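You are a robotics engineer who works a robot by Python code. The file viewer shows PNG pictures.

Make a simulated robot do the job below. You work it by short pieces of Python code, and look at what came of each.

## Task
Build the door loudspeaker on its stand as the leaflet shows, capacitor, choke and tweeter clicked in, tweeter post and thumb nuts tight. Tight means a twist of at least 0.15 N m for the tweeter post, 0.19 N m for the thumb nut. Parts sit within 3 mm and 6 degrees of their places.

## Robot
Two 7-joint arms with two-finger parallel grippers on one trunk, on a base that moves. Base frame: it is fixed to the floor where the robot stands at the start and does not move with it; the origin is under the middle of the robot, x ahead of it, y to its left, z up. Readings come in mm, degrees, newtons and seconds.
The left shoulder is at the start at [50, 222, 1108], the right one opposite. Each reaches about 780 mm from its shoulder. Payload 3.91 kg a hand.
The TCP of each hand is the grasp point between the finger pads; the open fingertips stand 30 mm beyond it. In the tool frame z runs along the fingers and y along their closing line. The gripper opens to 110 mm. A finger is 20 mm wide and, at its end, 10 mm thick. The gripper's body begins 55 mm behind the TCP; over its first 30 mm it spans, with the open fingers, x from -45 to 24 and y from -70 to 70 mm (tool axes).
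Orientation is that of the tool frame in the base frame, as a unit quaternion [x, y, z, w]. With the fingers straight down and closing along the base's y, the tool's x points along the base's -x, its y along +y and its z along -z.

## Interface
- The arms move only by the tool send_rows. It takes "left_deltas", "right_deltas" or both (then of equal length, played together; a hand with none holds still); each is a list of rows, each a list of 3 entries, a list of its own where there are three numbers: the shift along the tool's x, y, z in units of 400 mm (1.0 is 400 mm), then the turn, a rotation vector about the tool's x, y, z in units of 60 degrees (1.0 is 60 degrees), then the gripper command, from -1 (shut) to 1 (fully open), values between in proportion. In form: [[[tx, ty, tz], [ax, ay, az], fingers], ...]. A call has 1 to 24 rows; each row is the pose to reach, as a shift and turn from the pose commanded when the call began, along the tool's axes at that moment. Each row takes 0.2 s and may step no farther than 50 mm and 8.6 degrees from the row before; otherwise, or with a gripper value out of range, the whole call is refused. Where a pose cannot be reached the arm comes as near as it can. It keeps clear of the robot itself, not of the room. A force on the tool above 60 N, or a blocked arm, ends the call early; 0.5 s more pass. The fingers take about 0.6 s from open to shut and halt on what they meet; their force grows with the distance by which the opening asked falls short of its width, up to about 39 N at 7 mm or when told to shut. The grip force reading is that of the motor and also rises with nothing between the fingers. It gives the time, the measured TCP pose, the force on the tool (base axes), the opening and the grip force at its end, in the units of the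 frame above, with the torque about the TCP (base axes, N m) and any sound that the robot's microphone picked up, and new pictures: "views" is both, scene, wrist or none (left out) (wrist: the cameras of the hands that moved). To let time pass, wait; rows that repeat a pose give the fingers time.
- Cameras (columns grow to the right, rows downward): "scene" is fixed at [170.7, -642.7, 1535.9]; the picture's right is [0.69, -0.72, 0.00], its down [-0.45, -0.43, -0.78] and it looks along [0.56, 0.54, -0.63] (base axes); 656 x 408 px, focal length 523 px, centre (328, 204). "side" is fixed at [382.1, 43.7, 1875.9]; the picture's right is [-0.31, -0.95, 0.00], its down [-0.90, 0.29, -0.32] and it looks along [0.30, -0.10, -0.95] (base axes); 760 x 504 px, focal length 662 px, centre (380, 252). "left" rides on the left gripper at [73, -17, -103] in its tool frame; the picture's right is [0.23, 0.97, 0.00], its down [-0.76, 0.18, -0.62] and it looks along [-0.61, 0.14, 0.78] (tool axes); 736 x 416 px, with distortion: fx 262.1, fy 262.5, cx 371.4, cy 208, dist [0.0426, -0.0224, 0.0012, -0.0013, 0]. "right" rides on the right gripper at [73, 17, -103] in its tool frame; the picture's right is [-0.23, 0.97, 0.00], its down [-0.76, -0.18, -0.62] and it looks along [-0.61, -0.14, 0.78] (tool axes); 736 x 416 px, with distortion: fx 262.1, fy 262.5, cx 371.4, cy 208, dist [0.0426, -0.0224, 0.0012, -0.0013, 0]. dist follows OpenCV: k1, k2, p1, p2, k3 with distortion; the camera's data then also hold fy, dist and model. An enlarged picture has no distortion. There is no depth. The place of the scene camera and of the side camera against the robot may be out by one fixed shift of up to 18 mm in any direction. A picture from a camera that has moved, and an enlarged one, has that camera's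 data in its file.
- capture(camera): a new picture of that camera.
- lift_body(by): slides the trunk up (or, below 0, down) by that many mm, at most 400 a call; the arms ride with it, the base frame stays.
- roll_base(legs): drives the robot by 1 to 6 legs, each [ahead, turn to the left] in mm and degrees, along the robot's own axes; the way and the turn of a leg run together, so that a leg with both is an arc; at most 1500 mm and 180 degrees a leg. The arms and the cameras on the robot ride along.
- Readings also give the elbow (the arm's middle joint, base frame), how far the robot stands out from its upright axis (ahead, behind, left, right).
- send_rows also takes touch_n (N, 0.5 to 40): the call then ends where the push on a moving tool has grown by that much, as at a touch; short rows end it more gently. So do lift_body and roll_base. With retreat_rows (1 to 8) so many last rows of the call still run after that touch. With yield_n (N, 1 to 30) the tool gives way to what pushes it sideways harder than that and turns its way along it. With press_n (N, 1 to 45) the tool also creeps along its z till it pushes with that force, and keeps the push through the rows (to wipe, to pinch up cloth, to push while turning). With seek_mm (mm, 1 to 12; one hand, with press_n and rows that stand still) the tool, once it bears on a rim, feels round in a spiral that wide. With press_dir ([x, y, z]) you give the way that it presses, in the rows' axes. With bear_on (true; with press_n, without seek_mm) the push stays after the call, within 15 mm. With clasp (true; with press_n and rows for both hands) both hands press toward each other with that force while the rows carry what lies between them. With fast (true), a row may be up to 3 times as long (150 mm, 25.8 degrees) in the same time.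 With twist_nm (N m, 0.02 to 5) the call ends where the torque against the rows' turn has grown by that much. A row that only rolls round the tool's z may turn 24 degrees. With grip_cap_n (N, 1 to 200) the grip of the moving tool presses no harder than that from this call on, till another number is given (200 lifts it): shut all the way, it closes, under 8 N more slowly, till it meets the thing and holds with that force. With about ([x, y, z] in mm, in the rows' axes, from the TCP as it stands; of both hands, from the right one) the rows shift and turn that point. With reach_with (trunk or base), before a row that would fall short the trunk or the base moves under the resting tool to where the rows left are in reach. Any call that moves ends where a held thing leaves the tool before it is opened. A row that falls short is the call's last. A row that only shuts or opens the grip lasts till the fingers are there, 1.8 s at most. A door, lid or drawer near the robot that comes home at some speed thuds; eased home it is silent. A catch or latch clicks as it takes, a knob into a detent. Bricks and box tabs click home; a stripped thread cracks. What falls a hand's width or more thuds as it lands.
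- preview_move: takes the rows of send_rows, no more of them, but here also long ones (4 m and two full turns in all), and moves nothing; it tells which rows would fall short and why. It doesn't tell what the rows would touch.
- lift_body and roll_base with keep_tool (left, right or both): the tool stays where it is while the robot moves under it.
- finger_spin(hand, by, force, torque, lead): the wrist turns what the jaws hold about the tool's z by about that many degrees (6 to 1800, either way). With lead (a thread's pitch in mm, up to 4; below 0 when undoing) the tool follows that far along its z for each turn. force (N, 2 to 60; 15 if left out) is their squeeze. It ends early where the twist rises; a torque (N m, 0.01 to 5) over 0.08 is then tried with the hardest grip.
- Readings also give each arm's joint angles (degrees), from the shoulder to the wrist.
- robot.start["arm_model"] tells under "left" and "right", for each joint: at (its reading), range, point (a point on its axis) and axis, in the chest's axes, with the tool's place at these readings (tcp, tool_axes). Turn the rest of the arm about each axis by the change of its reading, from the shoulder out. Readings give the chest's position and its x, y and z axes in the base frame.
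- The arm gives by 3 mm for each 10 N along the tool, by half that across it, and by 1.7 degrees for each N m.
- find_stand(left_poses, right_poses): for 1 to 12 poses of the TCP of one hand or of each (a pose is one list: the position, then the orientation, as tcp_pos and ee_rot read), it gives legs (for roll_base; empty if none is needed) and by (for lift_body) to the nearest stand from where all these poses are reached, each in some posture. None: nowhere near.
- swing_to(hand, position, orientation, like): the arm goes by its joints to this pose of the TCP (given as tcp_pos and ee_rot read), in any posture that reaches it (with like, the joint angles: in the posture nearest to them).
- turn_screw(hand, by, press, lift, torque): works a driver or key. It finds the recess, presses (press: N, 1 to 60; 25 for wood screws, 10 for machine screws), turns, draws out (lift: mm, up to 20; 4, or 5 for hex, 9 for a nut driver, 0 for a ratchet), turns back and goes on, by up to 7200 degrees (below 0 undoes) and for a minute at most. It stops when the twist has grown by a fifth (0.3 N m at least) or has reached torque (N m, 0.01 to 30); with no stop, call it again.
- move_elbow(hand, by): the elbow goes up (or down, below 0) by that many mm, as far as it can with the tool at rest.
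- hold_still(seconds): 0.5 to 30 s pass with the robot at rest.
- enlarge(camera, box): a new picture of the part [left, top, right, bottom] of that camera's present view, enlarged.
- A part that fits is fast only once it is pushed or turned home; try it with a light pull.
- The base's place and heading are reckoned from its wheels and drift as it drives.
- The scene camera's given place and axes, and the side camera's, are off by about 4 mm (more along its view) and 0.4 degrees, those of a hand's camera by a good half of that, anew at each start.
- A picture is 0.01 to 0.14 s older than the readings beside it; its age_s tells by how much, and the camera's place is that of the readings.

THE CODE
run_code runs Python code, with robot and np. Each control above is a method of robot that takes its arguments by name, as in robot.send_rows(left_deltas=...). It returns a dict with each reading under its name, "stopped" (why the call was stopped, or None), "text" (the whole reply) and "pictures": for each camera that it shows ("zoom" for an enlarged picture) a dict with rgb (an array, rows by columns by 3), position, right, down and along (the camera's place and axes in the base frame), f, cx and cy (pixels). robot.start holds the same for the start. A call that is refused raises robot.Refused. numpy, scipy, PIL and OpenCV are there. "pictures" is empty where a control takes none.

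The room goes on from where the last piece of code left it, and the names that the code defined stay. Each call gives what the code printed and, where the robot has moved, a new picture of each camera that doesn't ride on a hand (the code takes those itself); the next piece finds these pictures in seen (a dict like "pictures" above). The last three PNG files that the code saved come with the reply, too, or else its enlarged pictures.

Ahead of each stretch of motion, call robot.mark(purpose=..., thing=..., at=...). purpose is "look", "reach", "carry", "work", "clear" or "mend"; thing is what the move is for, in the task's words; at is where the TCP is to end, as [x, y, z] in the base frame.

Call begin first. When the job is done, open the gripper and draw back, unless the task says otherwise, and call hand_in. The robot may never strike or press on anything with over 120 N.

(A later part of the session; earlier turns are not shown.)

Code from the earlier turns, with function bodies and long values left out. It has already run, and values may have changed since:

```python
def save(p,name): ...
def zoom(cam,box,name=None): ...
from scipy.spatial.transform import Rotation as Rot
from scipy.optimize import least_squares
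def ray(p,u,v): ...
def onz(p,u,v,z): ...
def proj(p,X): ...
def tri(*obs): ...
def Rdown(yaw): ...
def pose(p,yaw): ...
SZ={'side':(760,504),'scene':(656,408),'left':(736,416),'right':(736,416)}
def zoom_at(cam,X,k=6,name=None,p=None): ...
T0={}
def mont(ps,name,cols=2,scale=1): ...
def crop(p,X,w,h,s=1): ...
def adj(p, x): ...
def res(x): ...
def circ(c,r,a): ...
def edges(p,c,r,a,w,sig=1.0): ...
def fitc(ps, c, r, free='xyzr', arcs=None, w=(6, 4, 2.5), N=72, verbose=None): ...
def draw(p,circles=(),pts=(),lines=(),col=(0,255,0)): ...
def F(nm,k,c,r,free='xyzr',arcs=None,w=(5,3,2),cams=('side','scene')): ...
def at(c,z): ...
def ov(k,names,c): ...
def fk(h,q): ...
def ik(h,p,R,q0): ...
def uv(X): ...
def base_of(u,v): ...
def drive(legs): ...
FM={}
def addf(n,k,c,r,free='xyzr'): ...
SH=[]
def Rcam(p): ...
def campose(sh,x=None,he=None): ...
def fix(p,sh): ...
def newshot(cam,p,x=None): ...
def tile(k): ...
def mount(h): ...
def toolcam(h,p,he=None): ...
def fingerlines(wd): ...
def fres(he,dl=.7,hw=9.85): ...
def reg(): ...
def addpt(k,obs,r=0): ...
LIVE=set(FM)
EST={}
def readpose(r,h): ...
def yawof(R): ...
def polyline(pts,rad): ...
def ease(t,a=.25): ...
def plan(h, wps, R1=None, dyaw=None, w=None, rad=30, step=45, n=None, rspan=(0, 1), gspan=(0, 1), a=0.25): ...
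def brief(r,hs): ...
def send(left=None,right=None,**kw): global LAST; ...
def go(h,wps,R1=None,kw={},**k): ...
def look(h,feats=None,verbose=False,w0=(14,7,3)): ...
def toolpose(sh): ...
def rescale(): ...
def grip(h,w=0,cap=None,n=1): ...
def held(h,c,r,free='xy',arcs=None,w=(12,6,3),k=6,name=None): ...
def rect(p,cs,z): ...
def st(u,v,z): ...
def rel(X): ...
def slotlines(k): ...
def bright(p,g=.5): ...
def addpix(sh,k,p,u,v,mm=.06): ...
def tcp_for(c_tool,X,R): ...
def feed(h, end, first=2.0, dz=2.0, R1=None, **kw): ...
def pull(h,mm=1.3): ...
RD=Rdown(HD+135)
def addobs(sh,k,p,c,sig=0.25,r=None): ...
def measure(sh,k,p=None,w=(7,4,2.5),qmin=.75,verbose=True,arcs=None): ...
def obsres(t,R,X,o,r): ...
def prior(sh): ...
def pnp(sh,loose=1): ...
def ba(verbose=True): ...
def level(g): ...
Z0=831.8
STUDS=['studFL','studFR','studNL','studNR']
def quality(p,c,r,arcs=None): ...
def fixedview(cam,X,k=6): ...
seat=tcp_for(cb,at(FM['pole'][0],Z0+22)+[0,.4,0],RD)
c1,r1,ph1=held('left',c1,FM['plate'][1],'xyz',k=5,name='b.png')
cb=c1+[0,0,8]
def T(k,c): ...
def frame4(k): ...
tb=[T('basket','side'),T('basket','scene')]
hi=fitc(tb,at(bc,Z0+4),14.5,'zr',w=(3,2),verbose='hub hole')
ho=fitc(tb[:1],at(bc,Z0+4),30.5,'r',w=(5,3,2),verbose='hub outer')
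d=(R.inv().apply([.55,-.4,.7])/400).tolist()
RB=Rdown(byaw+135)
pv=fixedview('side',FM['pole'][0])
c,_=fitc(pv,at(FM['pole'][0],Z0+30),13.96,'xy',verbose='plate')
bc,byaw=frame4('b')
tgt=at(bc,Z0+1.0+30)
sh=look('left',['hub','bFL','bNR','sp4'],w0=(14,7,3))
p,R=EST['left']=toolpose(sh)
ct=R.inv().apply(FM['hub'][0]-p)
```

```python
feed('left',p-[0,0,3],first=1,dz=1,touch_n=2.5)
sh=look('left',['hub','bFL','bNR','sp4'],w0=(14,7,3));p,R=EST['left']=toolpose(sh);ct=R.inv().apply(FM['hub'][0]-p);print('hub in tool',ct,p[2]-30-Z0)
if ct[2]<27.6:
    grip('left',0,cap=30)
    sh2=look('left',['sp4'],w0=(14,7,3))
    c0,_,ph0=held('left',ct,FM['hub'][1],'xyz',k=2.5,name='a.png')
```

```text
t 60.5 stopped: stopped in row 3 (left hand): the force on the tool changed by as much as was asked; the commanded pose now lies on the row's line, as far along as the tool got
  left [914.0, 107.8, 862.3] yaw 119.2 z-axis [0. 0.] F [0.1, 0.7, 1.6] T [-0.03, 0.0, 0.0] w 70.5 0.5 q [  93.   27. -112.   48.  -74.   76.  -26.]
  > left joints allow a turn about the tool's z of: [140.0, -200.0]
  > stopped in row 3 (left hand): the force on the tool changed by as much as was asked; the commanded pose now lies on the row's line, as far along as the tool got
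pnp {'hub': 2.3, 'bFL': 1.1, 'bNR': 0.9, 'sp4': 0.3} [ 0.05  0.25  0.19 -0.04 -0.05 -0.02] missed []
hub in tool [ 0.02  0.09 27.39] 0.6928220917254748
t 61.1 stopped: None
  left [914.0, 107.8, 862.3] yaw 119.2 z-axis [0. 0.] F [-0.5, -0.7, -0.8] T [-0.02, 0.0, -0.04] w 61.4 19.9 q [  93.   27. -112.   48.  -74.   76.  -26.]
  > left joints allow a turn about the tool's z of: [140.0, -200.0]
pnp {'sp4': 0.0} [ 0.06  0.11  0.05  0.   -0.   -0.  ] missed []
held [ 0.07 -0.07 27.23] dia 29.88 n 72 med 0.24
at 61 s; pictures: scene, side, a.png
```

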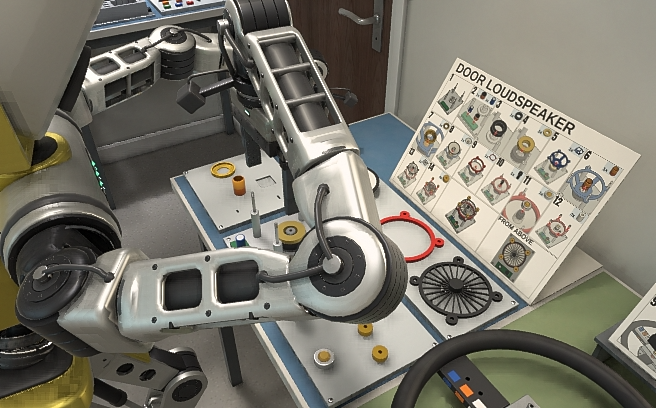

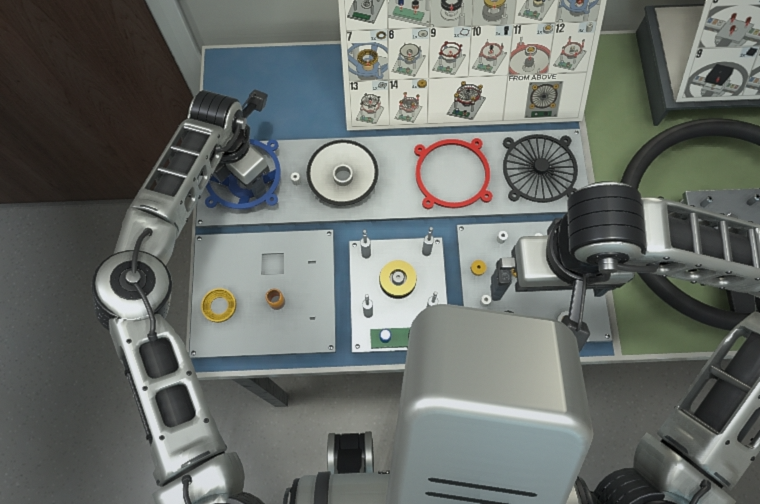

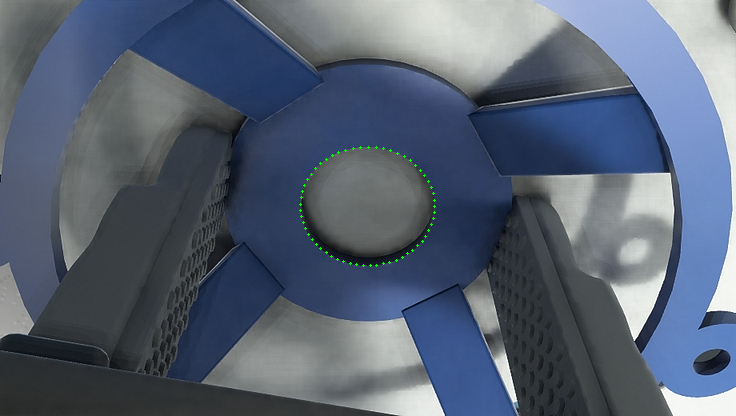

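```python
def heldpose(h,model,T,w=(14,7,3),show=None):
    # model: name -> (centre in part frame, radius); T: (t,Rot) part in tool frame. Fits the part's pose to the circles seen.
    full=toolcam(h,robot.capture(camera=h)['pictures'][h]);t0,R0=T;obs=[];ims=[]
    def partcam(p,t,R):
        q=dict(p);q['position']=R.inv().apply(p['position']-t)
        for k in('right','down','along'):q[k]=R.inv().apply(p[k])
        return q
    for k,(c,r) in model.items():
        uvs=proj(full,t0+R0.apply(circ(c,r,np.linspace(0,6.28,16))));W,H=SZ[h]
        if not(-5<uvs[:,0].mean()<W+5 and -5<uvs[:,1].mean()<H+5):continue
        kk=max(1.05,min(6,H/(np.ptp(uvs[:,1])*1.3+14)))
        p=toolcam(h,zoom_at(h,t0+R0.apply(c),kk,p=full));q=partcam(p,t0,R0);best=None
        for ww in(w,(5,3),(30,14,6,3)):
            try:c1,_=fitc(q,c,r,'xyz',w=ww)
            except Exception:continue
            ql=quality(q,c1,r)
            if abs(np.linalg.norm(c1-q['position'])/np.linalg.norm(c-q['position'])-1)<.08 and(best is None or ql>best[0]):best=(ql,c1)
            if best and best[0]>.85:break
        ims.append(draw(q,[(best[1] if best else c,r)]))
        if best and best[0]>.6:
            X=t0+R0.apply(best[1])-p['position'];L=np.linalg.norm(X);obs.append((k,c,X/L,L,np.hypot(.3/(p['f']*r/L),.003)*L))
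    o=full['position']
    def f(x):
        R=Rot.from_rotvec(np.radians(x[3:]))*R0;out=[]
        for k,c,d,L,sl in obs:
            Y=t0+x[:3]+R.apply(c)-o;out+=list((Y-d*(Y@d))/.06)+[(Y@d-L)/sl]
        return np.r_[out,x[:3]/3,x[3:]/3]
    s=least_squares(f,np.zeros(6),loss='soft_l1');x=s.x
    print('heldpose',[k[0] for k in obs],'change',x,'maxres %.1f'%np.abs(s.fun).max(),'sd',np.sqrt(np.diag(np.linalg.inv(s.jac.T@s.jac))))
    if show:mont(ims,show)
    return t0+x[:3],Rot.from_rotvec(np.radians(x[3:]))*R0
Rz=lambda d:Rot.from_euler('z',d,degrees=True)
Rb=Rz(byaw);MB={k:(Rb.inv().apply(FM[k][0]-bc),FM[k][1]) for k in('bFL','bFR','bNL','bNR','hub')};print(MB)
TB0=heldpose('left',MB,(R.inv().apply(bc-p),R.inv()*Rb))
for k in MB:LIVE.discard(k)
robot.mark(purpose='carry',thing='basket',at=[*FM['pole'][0][:2],892.])
go('left',[p+[0,0,25]],step=10)
TB=heldpose('left',MB,TB0,show='a.png')
sh=look('left',['sp4'],w0=(14,7,3));save(sh['full'],'b.png')
```

```text
{'bFL': (array([49.97, 49.96,  0.01]), 3.563477213047207), 'bFR': (array([ 49.98, -49.95,   0.01]), 3.520121841889664), 'bNL': (array([-49.96,  49.95,  -0.03]), 3.57124261674165), 'bNR': (array([-49.99, -49.97,   0.  ]), 3.5587391878072605), 'hub': (array([ -0.13,  -0.01, -32.53]), 14.939984538342074)}
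heldpose ['bFL', 'bFR', 'bNR', 'hub'] change [ 0.02  0.01 -0.01  0.05 -0.22  0.02] maxres 3.8 sd [0.04 0.04 0.07 0.06 0.15 0.04]
t 62.2 stopped: None
  left [914.9, 106.4, 887.9] yaw 119.1 z-axis [0. 0.] F [-0.7, -0.4, -1.8] T [0.02, 0.02, 0.02] w 61.6 26.5 q [  96.   28. -112.   50.  -74.   79.  -26.]
  > left joints allow a turn about the tool's z of: [140.0, -200.0]
heldpose ['bFL', 'bFR', 'bNR', 'hub'] change [ 0.   -0.02  0.    0.01 -0.01  0.  ] maxres 3.8 sd [0.04 0.04 0.07 0.06 0.15 0.04]
pnp {'sp4': 0.1} [ 0.52 -0.19  0.06 -0.01 -0.02  0.01] missed []
at 62 s; pictures: scene, side, a.png, b.png
```

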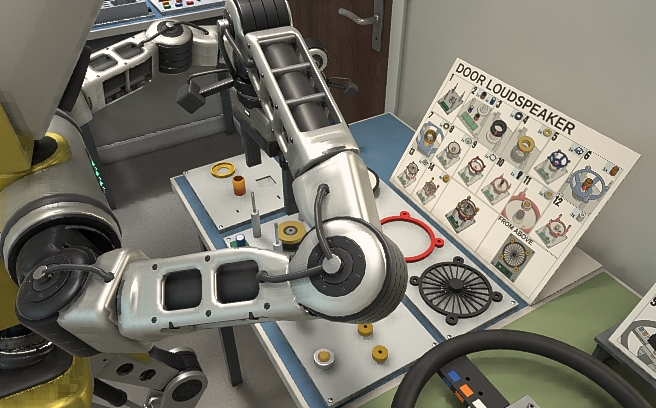

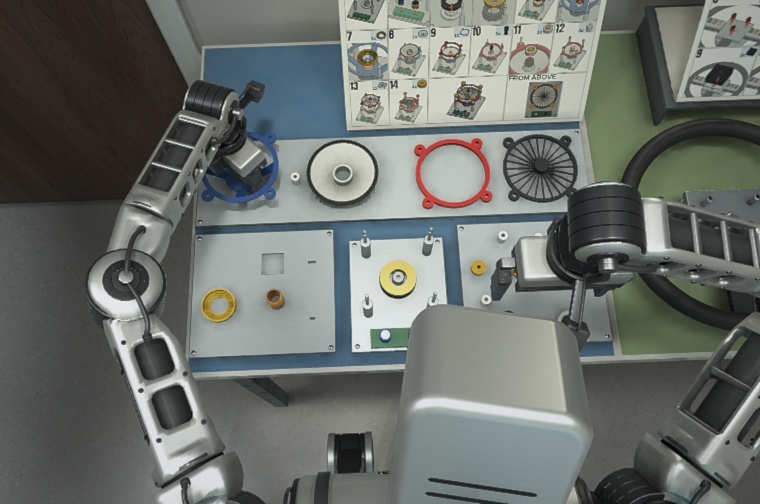

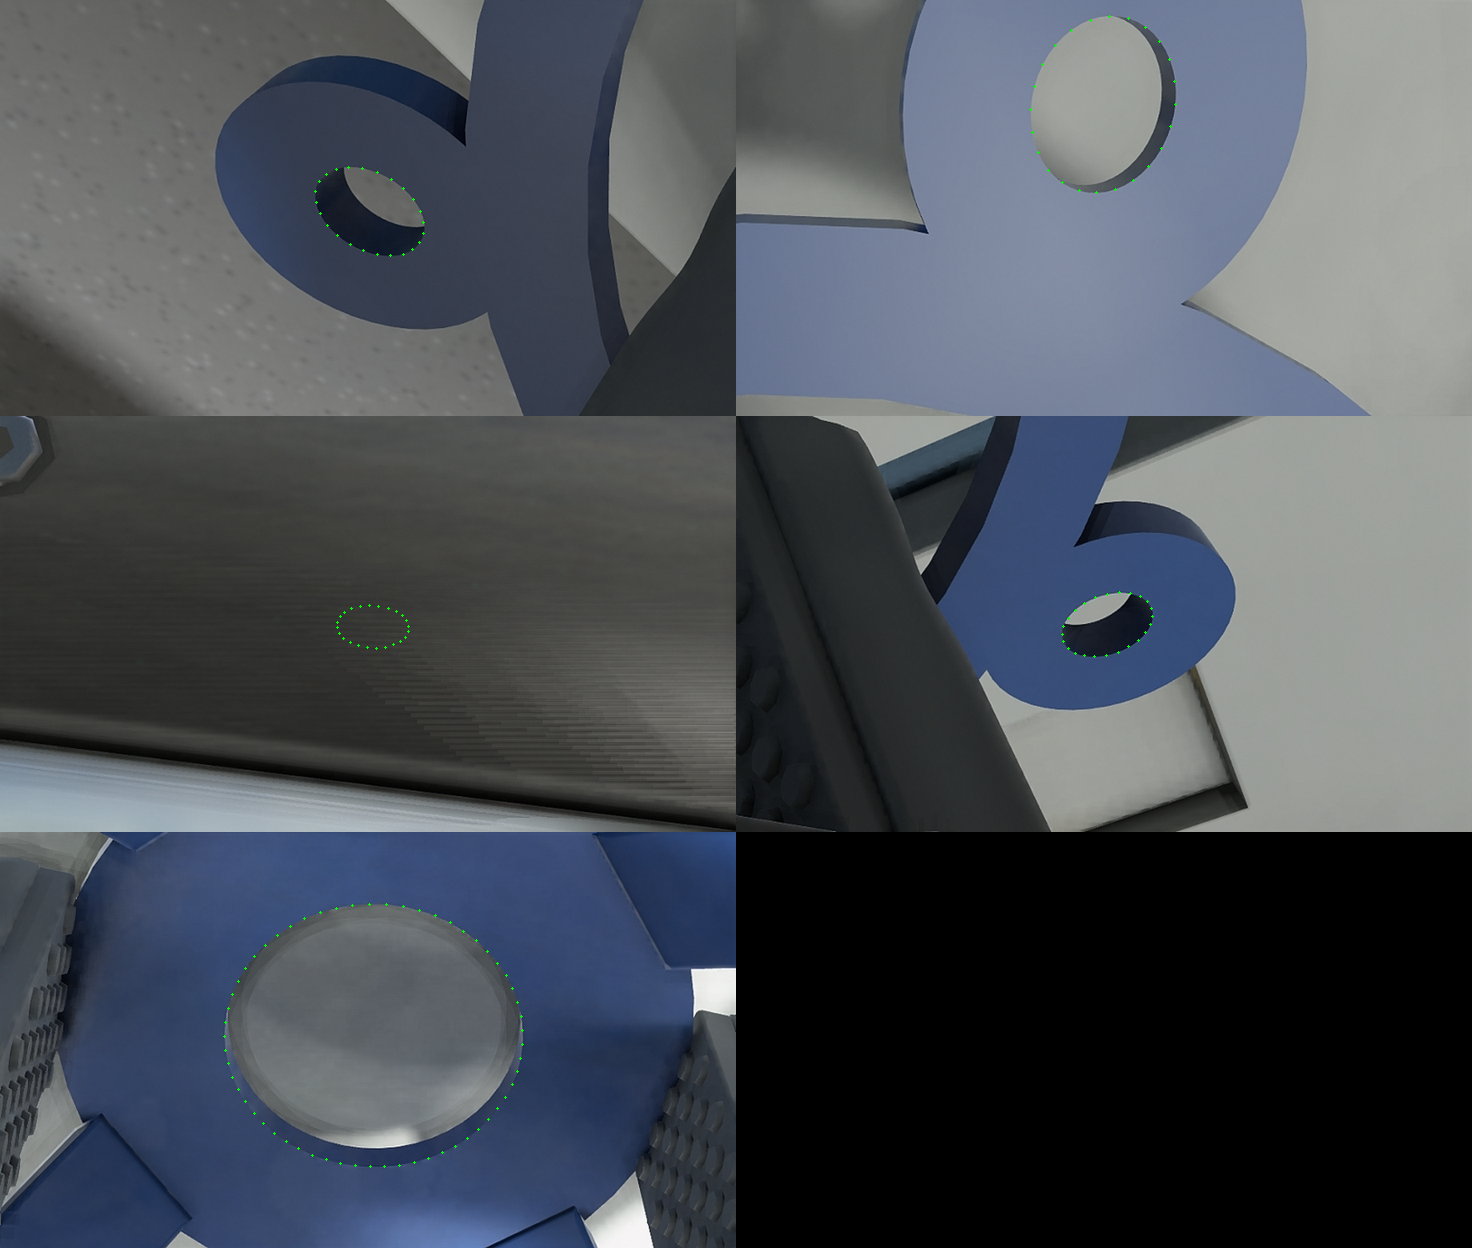

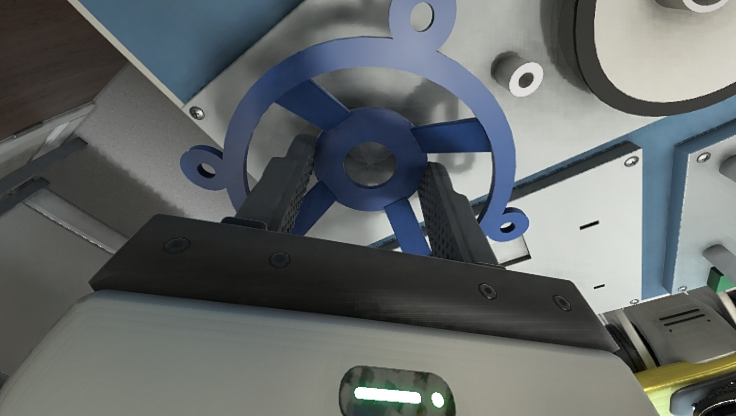

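```python
def tool_for(T,X,Rpart):
    R=Rpart*T[1].inv();return np.array(X)-R.apply(T[0]),R
SC,SY=frame4('stud')
EST['left']=toolpose(sh);p=EST['left'][0]
tgt,R1=tool_for(TB,SC+[0,0,4+17],Rz(SY));print(tgt,yawof(R1),R1.apply([0,0,1])*57.3)
robot.mark(purpose='carry',thing='basket',at=tgt.tolist())
go('left',[at(p,995),at(tgt,995),tgt],R1,rad=[90,30],step=38)
sh=look('left',STUDS+['sp3','post','nut1','sp1'],True,w0=(20,10,4));p,R=toolpose(sh)
TB=heldpose('left',MB,TB)
def ears(p,R,T,M):
    for j in('FL','FR','NL','NR'):
        k=[k for k in M if k.endswith(j)][0];print(' ',j,p+R.apply(T[0]+T[1].apply(M[k][0]))-FM['stud'+j][0])
ears(p,R,TB,MB);print(np.sqrt(np.diag(sh['cov'])));save(sh['full'],'a.png')
```

```text
[662.26 -83.37 956.65] 119.14872766911196 [  0.07  -0.22 -57.3 ]
t 65.7 stopped: None
  left [662.2, -81.8, 956.4] yaw 119.2 z-axis [0. 0.] F [1.0, 1.3, 0.3] T [-0.01, 0.0, -0.02] w 61.6 26.8 q [ 111.   16. -108.   99.  -72.   76.   32.]
  > left joints allow a turn about the tool's z of: [200.0, -170.0]
   studFL none rejected
   studFR q 0.48 dd -0.004 rejected
   studNL none rejected
   studNR none rejected
   sp3 q 1.00 dd 0.000 
   post q 1.00 dd -0.001 
pnp {'sp3': 0.2, 'post': 0.2} [-0.33 -0.05  0.1   0.01  0.02  0.02] missed ['studFL', 'studFR', 'studNL', 'studNR', 'nut1', 'sp1']
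heldpose ['bFL', 'bFR', 'bNR', 'hub'] change [ 0.05 -0.   -0.01 -0.01 -0.01  0.  ] maxres 3.9 sd [0.04 0.04 0.07 0.06 0.15 0.04]
  FL [ 0.2   0.8  20.98]
  FR [ 0.13  0.79 20.58]
  NL [ 0.27  0.9  21.24]
  NR [ 0.1   0.94 20.93]
[0.43 0.46 0.46 0.1  0.1  0.08]
at 66 s; pictures: scene, side, a.png
```

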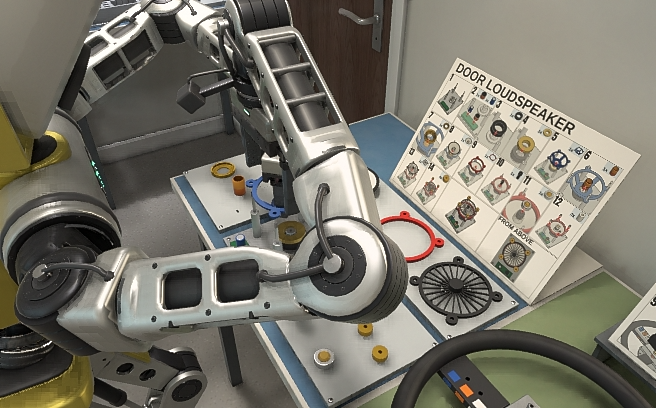

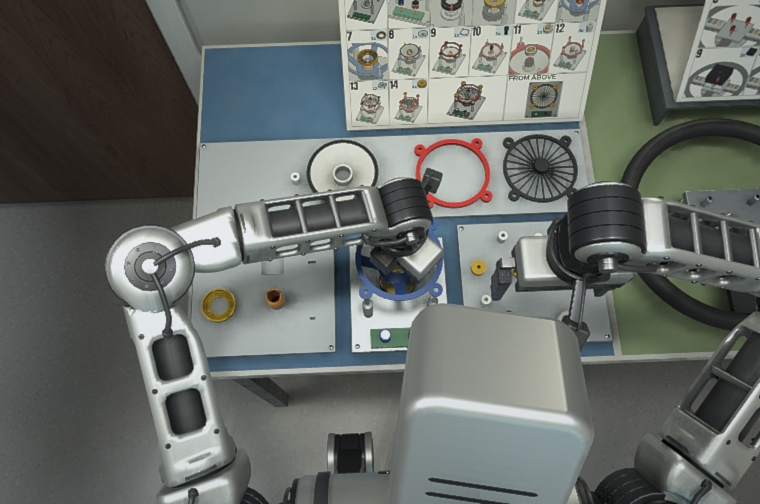

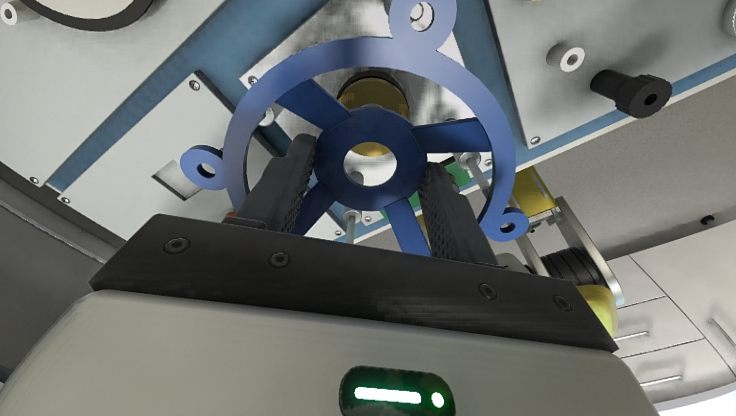

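```python
sh['z']['sp4']=zoom('left',[0,0,123,69]);measure(sh,'sp4');measure(sh,'studFR',qmin=.4,w=(4,3));print(pnp(sh));p,R=toolpose(sh);ears(p,R,TB,MB)
pv=fixedview('side',SC)
cs=[]
for j in('NL','NR'):
    X=p+R.apply(TB[0]+TB[1].apply(MB['b'+j][0]));c,_=fitc(pv,X,3.55,'xy',verbose=j);print(c-FM['stud'+j][0]);cs.append((c,3.55))
mont([draw(fix(sh['z']['studFR'],sh),[FM['studFR']]),draw(pv,cs)],'a.png')
```

```text
sp4 q 1.00 dd 0.002 
   studFR q 0.62 dd 0.000 
{'sp3': 0.3, 'post': 0.3, 'sp4': 0.3, 'studFR': 0.3}
  FL [ 0.06  0.97 21.29]
  FR [ 0.05  0.94 20.87]
  NL [ 0.11  1.   21.43]
  NR [-0.    1.02 21.09]
NL [627.88 -20.65 962.24] dia 7.10 n 72 med 0.24
[-0.1   1.06 21.43]
NR [ 600.48 -116.75  961.9 ] dia 7.10 n 67 med 0.40
[-0.13  1.05 21.09]
at 66 s; pictures: a.png
```

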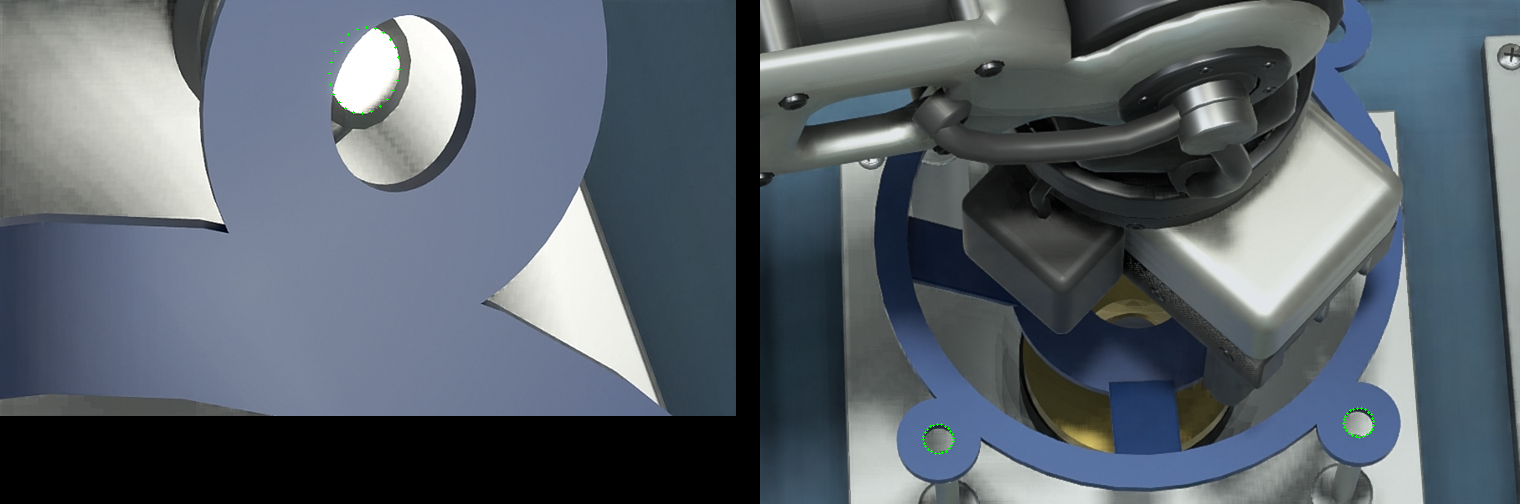

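```python
EST['left']=toolpose(sh)
seat,R1=tool_for(TB,at(SC,Z0+30+35.6)+[0,.3,0],Rz(SY))
robot.mark(purpose='carry',thing='basket',at=seat.tolist())
feed('left',seat-[0,0,1.5],first=4,dz=4.5,R1=R1,touch_n=4)
sh=look('left',['studFR','studFL','pole','sp3','post'],w0=(20,10,4));p,R=toolpose(sh)
TB=heldpose('left',MB,TB);ears(p,R,TB,MB);print(p-seat);save(sh['full'],'a.png')
```

```text
t 69.4 stopped: stopped in row 15 (left hand): the force on the tool changed by as much as was asked; the commanded pose now lies on the row's line, as far along as the tool got
  left [663.0, -83.1, 892.5] yaw 119.1 z-axis [ 0.44 -0.39] F [-0.1, 0.3, 0.9] T [0.04, -0.01, 0.03] w 61.6 26.7 q [ 104.   15. -112.   99.  -79.   70.   34.]
  > left joints allow a turn about the tool's z of: [200.0, -140.0]
  > stopped in row 15 (left hand): the force on the tool changed by as much as was asked; the commanded pose now lies on the row's line, as far along as the tool got
pnp {'studFR': 0.1, 'pole': 0.2, 'sp3': 0.2} [ 0.17  0.01 -0.43 -0.05 -0.04 -0.01] missed ['studFL', 'post']
heldpose ['bFL', 'bNR', 'hub'] change [ 0.27 -0.17  0.02 -0.25 -0.55 -0.08] maxres 1.8 sd [0.07 0.17 0.09 0.23 0.15 0.16]
  FL [  0.64  -0.15 -43.09]
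  FR [  0.81  -0.23 -43.42]
  NL [  0.64  -0.3  -42.72]
  NR [  0.71  -0.33 -42.96]
[ 0.44 -0.41  0.36]
at 69 s; pictures: scene, side, a.png
```

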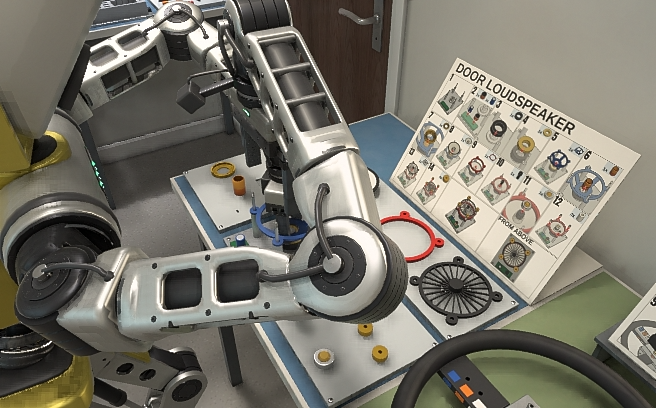

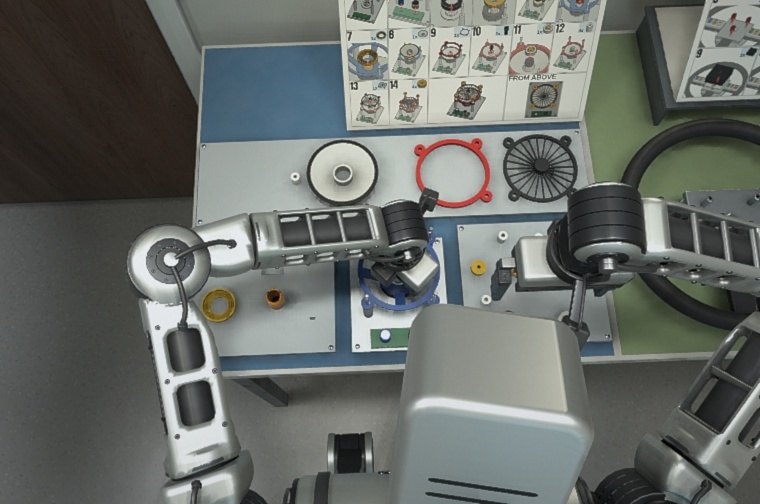

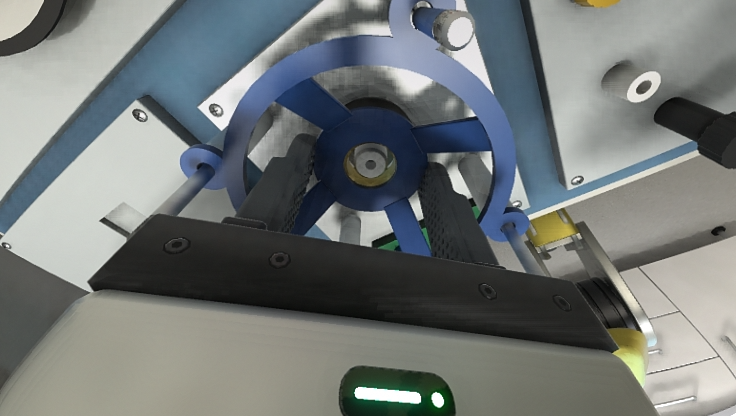

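```python
EST['left']=p,R=toolpose(sh)
robot.mark(purpose='clear',thing='basket',at=at(p,985).tolist())
grip('left',70)
tgt=at(FM['coil'][0],FM['coil'][0][2]+30+15)
robot.mark(purpose='reach',thing='voice coil',at=tgt.tolist())
go('left',[at(p,993),at(tgt,993),tgt],RD,w=36,gspan=(.35,.8),rad=[30,60],step=45)
sh=look('left',['coil','spider'],True,w0=(14,7,3));p,R=toolpose(sh);print(p-tgt)
save(sh['full'],'a.png')
pv=fixedview('side',SC-[0,0,50]);c,_=fitc(pv,at(FM['pole'][0],Z0+30),13.96,'xy',[(-70,60)],verbose='plate',w=(4,2));print('plate off',c-FM['pole'][0])
c2,_=fitc(pv,at(FM['pole'][0],Z0+33.5),14.94,'xy',verbose='hub',w=(4,2));print('hub off',c2-FM['pole'][0]);save(draw(pv,[(c,13.96)]),'c.png')
```

```text
t 70.1 stopped: None
  left [662.9, -83.1, 892.4] yaw 119.1 z-axis [ 0.06 -0.57] F [-0.2, -0.1, 0.4] T [0.0, 0.03, 0.0] w 70.4 0.0 q [ 104.   15. -112.   99.  -79.   70.   34.]
  > left joints allow a turn about the tool's z of: [200.0, -140.0]
t 72.6 stopped: None
  left [692.9, 112.6, 913.0] yaw 119.1 z-axis [-0.12 -0.2 ] F [-0.3, -0.9, -0.3] T [0.05, -0.04, -0.01] w 36.5 0.2 q [ 110.   54. -116.  119.  -84.   77.   17.]
  > left joints allow a turn about the tool's z of: [190.0, -150.0]
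   coil q 1.00 dd 0.005 
   spider q 0.62 dd 0.005 rejected
pnp {'coil': 0.3} [-0.4  -0.57  0.58 -0.01  0.02  0.01] missed ['spider']
[ 0.42  0.92 -1.18]
plate [661.73 -83.   861.8 ] dia 27.92 n 26 med 0.12
plate off [-0.62  0.44 -0.06]
hub [662.29 -83.45 865.3 ] dia 29.88 n 66 med 0.25
hub off [-0.06 -0.02  3.44]
at 73 s; pictures: scene, side, a.png, c.png
```

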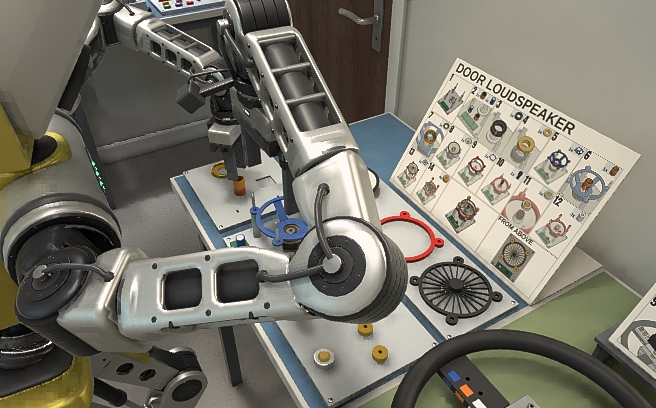

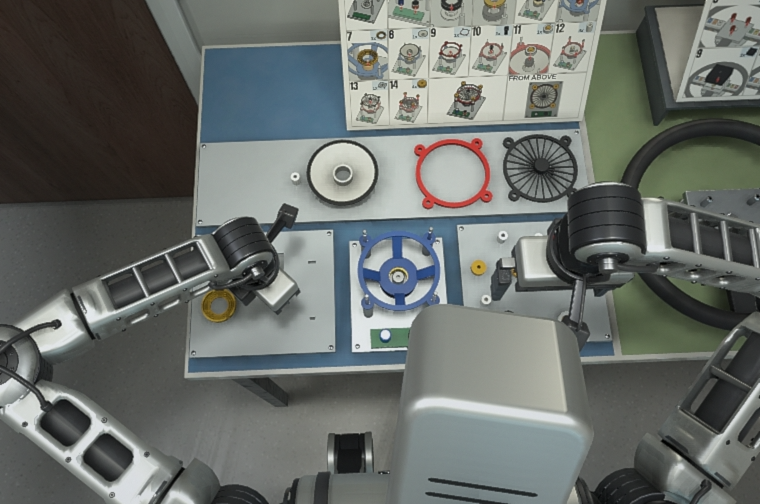

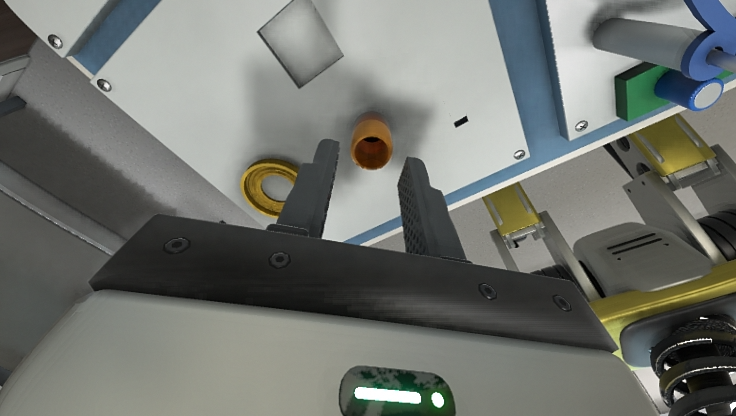

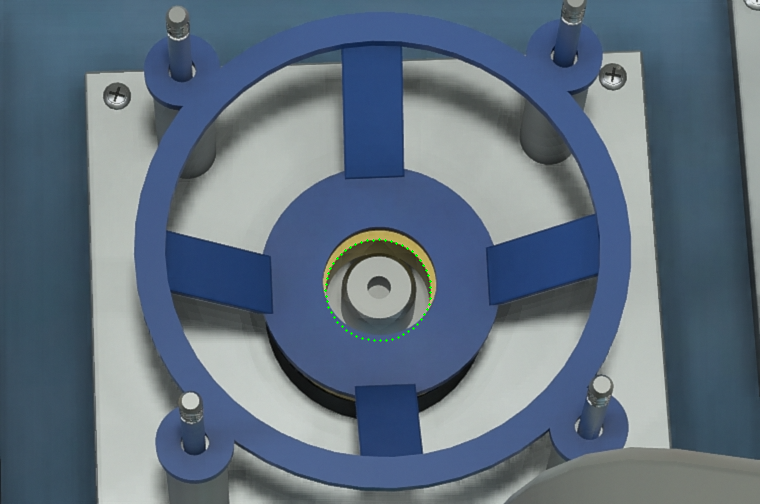

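```python
def damp(h,sh,tgt,g=.65):
    # take only part of the last move's miss as lasting
    p,R=toolpose(sh);EST[h]=(np.array(tgt)+g*(p-tgt),R)
damp('left',sh,tgt)
tgt=at(FM['coil'][0],FM['coil'][0][2]+30-12)
robot.mark(purpose='reach',thing='voice coil',at=tgt.tolist())
go('left',[tgt],RD,step=12)
sh=look('left',['coil'],w0=(14,7,3));p,R=EST['left']=toolpose(sh);ct=R.inv().apply(FM['coil'][0]-p);print('coil in tool',ct)
assert abs(ct[0])<2.5 and abs(ct[1])<2.5 and 15.5<ct[2]<20
grip('left',0,cap=16)
c0,_,ph0=held('left',[ct[0],0,ct[2]],FM['coil'][1],'xyz',k=5,name='a.png')
LIVE.discard('coil')
cb=c0+[0,0,38]
tgt=tcp_for(cb,at(FM['pole'][0],FM['pole'][0][2]+9),RD)
robot.mark(purpose='carry',thing='voice coil',at=tgt.tolist())
go('left',[at(p,1010),at(tgt,1010),tgt],RD,rad=[75,45],step=42)
sh=look('left',['studFR','studFL','studNR','sp3','post','pole'],w0=(20,10,4));p,R=toolpose(sh)
c1,r1,ph1=held('left',c0,FM['coil'][1],'xyz',k=4,name='b.png')
cb=c1+[0,0,38];print(p+R.apply(cb)-FM['pole'][0],np.sqrt(np.diag(sh['cov'])))
```

```text
t 73.5 stopped: None
  left [691.1, 113.0, 888.7] yaw 119.1 z-axis [-0.12 -0.2 ] F [0.8, 0.3, -0.4] T [-0.01, 0.0, 0.01] w 36.5 0.1 q [ 107.   54. -117.  119.  -87.   74.   18.]
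  > left joints allow a turn about the tool's z of: [190.0, -150.0]
pnp {'coil': 0.2} [ 0.05  0.35 -0.58  0.   -0.01 -0.  ] missed []
coil in tool [-0.02 -1.04 18.51]
t 74.5 stopped: None
  left [691.1, 113.0, 888.9] yaw 119.1 z-axis [ 0.04 -0.16] F [-0.5, -0.9, 0.6] T [-0.03, 0.04, 0.0] w 25.6 14.9 q [ 107.   54. -117.  119.  -87.   74.   18.]
  > left joints allow a turn about the tool's z of: [190.0, -150.0]
held [ 0.05 -0.14 18.48] dia 20.91 n 72 med 0.21
t 77.2 stopped: None
  left [662.8, -82.5, 925.5] yaw 119.1 z-axis [-0.2   0.12] F [-0.6, 0.2, 0.0] T [0.01, -0.01, 0.0] w 25.6 14.4 q [ 107.   16. -109.   99.  -75.   74.   33.]
  > left joints allow a turn about the tool's z of: [200.0, -160.0]
pnp {'studFL': 0.4, 'studNR': 0.3, 'sp3': 0.3, 'post': 0.1} [-1.17  1.35 -0.71 -0.01 -0.04  0.05] missed ['studFR', 'pole']
held [ 3.52 -0.75 11.45] dia 20.91 n 64 med 0.98
[ 1.96 -2.88 15.41] [0.16 0.12 0.11 0.04 0.06 0.04]
at 77 s; pictures: scene, side, a.png, b.png
```

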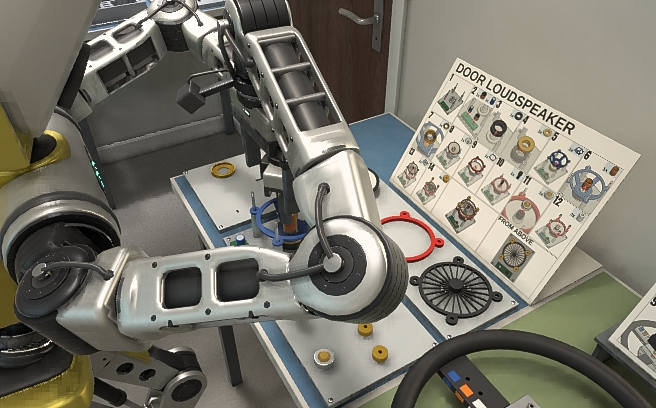

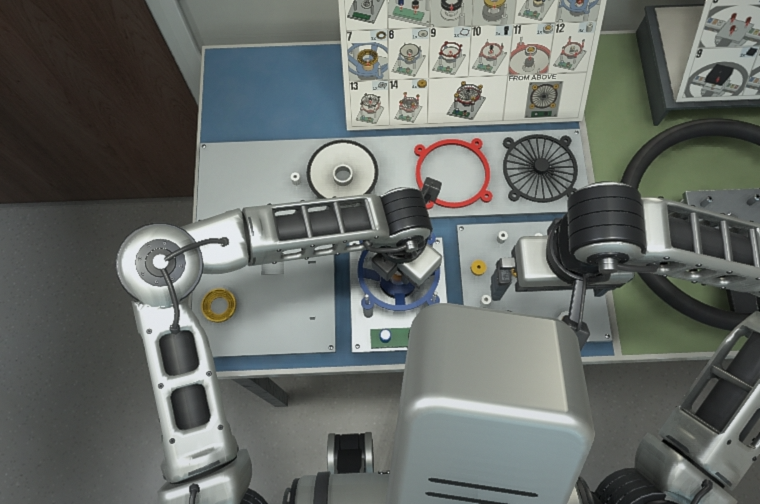

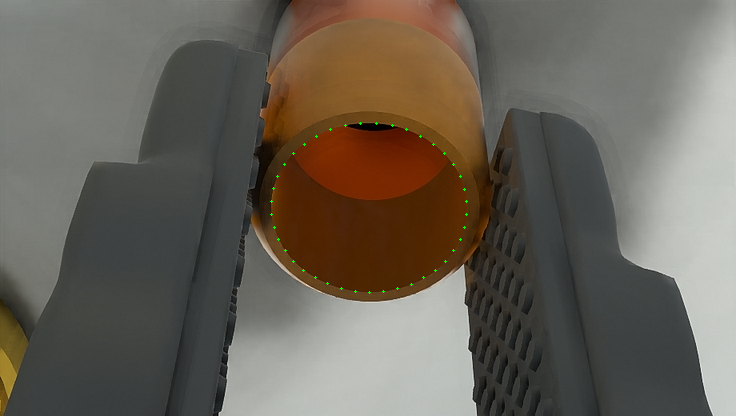

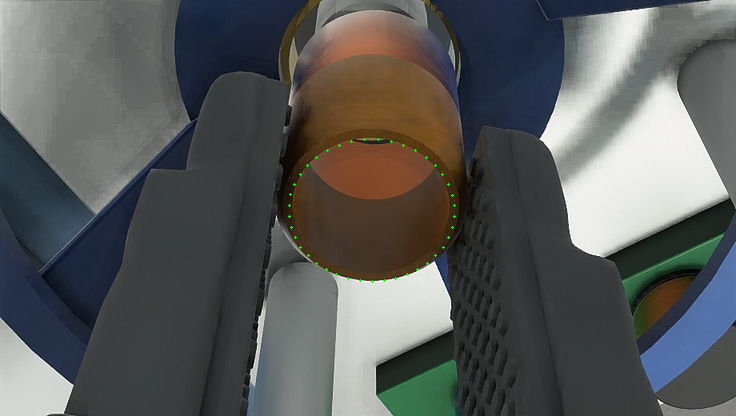

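```python
c1,_=fitc(ph1,c0,FM['coil'][1],'xyz',w=(2.5,2),verbose='top')
for zz,rr,ar in((20,10.45,(130,230)),(20,13,(-60,60)),(38,13,(-60,60))):
    a_=fitc(ph1,c0+[0,0,zz],rr,'xy',[ar],w=(4,2),verbose='now')
    try:b_=fitc(ph0,c0+[0,0,zz],rr,'xy',[ar],w=(4,2),verbose='on tray')
    except Exception as e:print('not seen on tray')
save(draw(crop(ph1,c0+[0,0,20],330,330,2.4),[(c1,10.45),(c0+[0,0,38],13),(c0+[0,0,20],13)]),'a.png')
cb=c1+[0,0,38];print(p+R.apply(cb)-FM['pole'][0])
```

```text
top [ 0.25 -0.17 18.14] dia 20.91 n 72 med 0.20
now [ 0.02  0.05 38.48] dia 20.90 n 20 med 0.19
on tray [ 0.01  0.11 38.48] dia 20.90 n 20 med 0.12
now [ 0.23  0.02 38.48] dia 26.00 n 24 med 0.04
on tray [ 0.24 -0.01 38.48] dia 26.00 n 24 med 0.26
now [-0.32  0.27 56.48] dia 26.00 n 23 med 0.30
on tray [-0.52  0.55 56.48] dia 26.00 n 4 med 0.12
[-0.16 -0.29  8.73]
at 77 s; pictures: a.png
```

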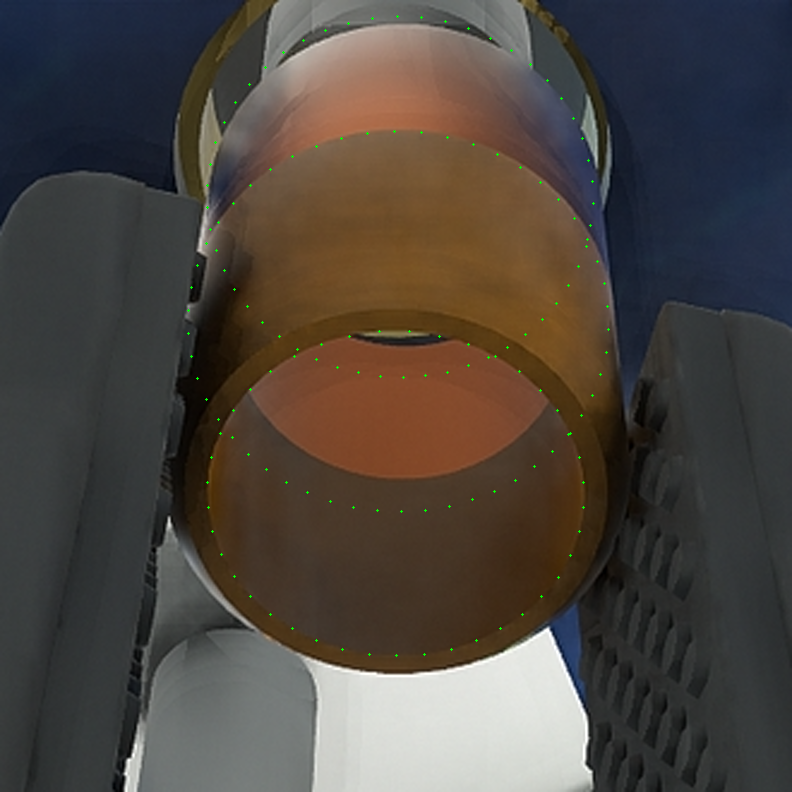

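```python
cb=np.array([.1,-.05,18.4+38]);EST['left']=toolpose(sh)
seat=tcp_for(cb,at(FM['pole'][0],Z0+11)+[-.25,.1,0],RD)
robot.mark(purpose='carry',thing='voice coil',at=seat.tolist())
feed('left',seat-[0,0,1],first=3,dz=3,R1=RD,touch_n=3.5)
sh=look('left',['studFR','sp3','post'],w0=(20,10,4));p,R=toolpose(sh)
c1,r1,ph1=held('left',c0,FM['coil'][1],'xyz',k=4,w=(3,2),name='b.png')
print(p+R.apply(c1+[0,0,38])-at(FM['pole'][0],Z0+11))
```

```text
t 79.9 stopped: stopped in row 10 (left hand): the force on the tool changed by as much as was asked; the commanded pose now lies on the row's line, as far along as the tool got
  left [662.7, -82.2, 899.0] yaw 119.1 z-axis [-0.1   0.06] F [-0.2, 0.3, 0.3] T [-0.01, -0.01, 0.0] w 25.6 14.1 q [ 105.   15. -111.   99.  -78.   71.   34.]
  > left joints allow a turn about the tool's z of: [200.0, -160.0]
  > stopped in row 10 (left hand): the force on the tool changed by as much as was asked; the commanded pose now lies on the row's line, as far along as the tool got
pnp {'studFR': 0.4, 'sp3': 0.1} [ 0.24 -0.03  0.55  0.04 -0.04 -0.02] missed ['post']
held [ 0.18 -0.14 18.18] dia 20.91 n 72 med 0.22
[0.26 0.36 1.22]
at 80 s; pictures: scene, side, b.png
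```

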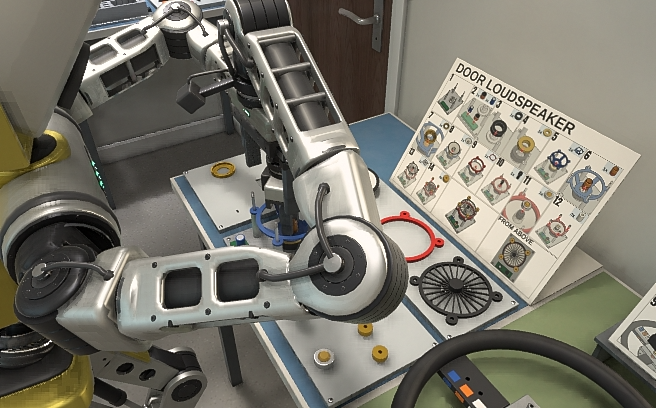

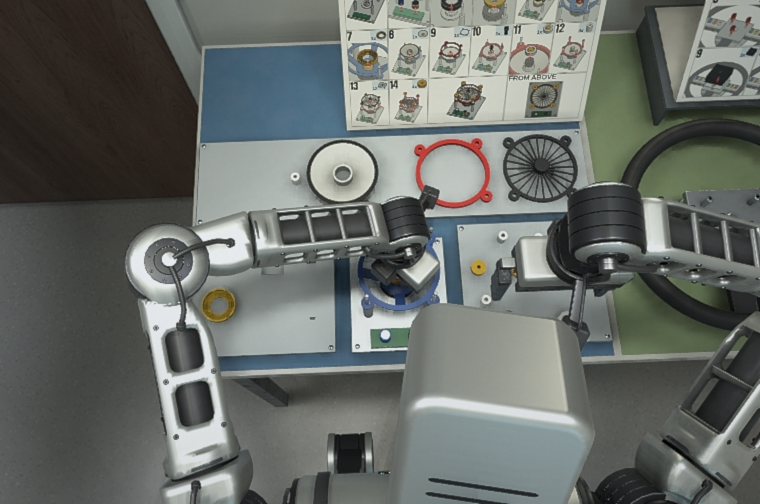

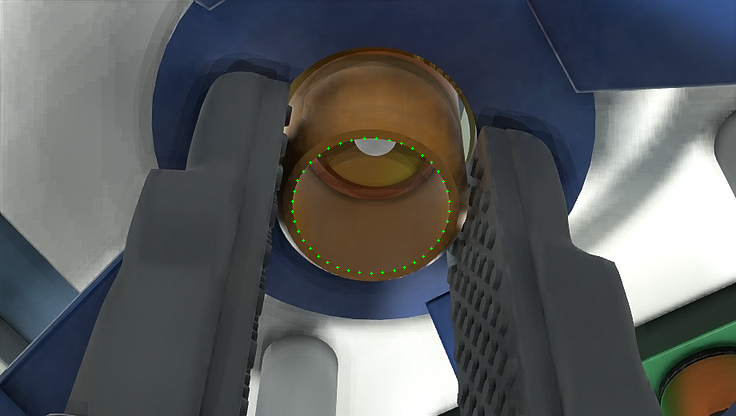

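```python
EST['left']=p,R=toolpose(sh)
robot.mark(purpose='clear',thing='voice coil',at=at(p,985).tolist())
grip('left',35)
tgt=at(FM['spider'][0],Z0+8+30+18)
robot.mark(purpose='reach',thing='spider',at=tgt.tolist())
go('left',[at(p,990),at(tgt,990),tgt],RD,w=65,gspan=(.3,.8),rad=[35,80],step=45)
sh=look('left',['spider'],True,w0=(14,7,3));p,R=toolpose(sh);print(p-tgt)
save(draw(fix(sh['z']['spider'],sh),[FM['spider']]),'a.png')
pv=fixedview('side',at(SC,880));c,_=fitc(pv,at(FM['pole'][0],Z0+50),10.45,'xyz',verbose='coil',w=(3,2));print('coil off',c-FM['pole'][0]);save(draw(pv,[(c,10.45)]),'c.png')
pv2=fixedview('scene',at(SC,880));print(fitc([pv,pv2],at(FM['pole'][0],Z0+50),10.45,'xyz',verbose='coil',w=(3,2))[0]-at(FM['pole'][0],Z0));save(pv2,'b.png')
```

```text
t 80.5 stopped: None
  left [662.7, -82.1, 899.0] yaw 119.1 z-axis [-0.04  0.16] F [0.4, 0.5, -1.0] T [-0.01, 0.01, 0.01] w 35.2 0.1 q [ 105.   15. -111.   99.  -78.   71.   34.]
  > left joints allow a turn about the tool's z of: [200.0, -160.0]
t 83.7 stopped: None
  left [715.8, 203.3, 887.5] yaw 119.1 z-axis [0.21 0.14] F [-0.3, 0.6, -0.5] T [-0.02, -0.04, 0.01] w 64.1 0.0 q [ 108.   70. -118.  117.  -90.   78.    1.]
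  > left joints allow a turn about the tool's z of: [170.0, -170.0]
   spider q 1.00 dd -0.003 
pnp {'spider': 0.2} [ 0.55  0.8  -0.45  0.02 -0.03 -0.02] missed []
[ 1.31  0.04 -0.3 ]
coil [662.58 -83.11 881.01] dia 20.90 n 72 med 0.16
coil off [ 0.23  0.33 19.15]
coil [662.35 -83.01 881.86] dia 20.90 n 144 med 0.14
[ 0.01  0.43 50.06]
at 84 s; pictures: scene, side, a.png, c.png, b.png
```

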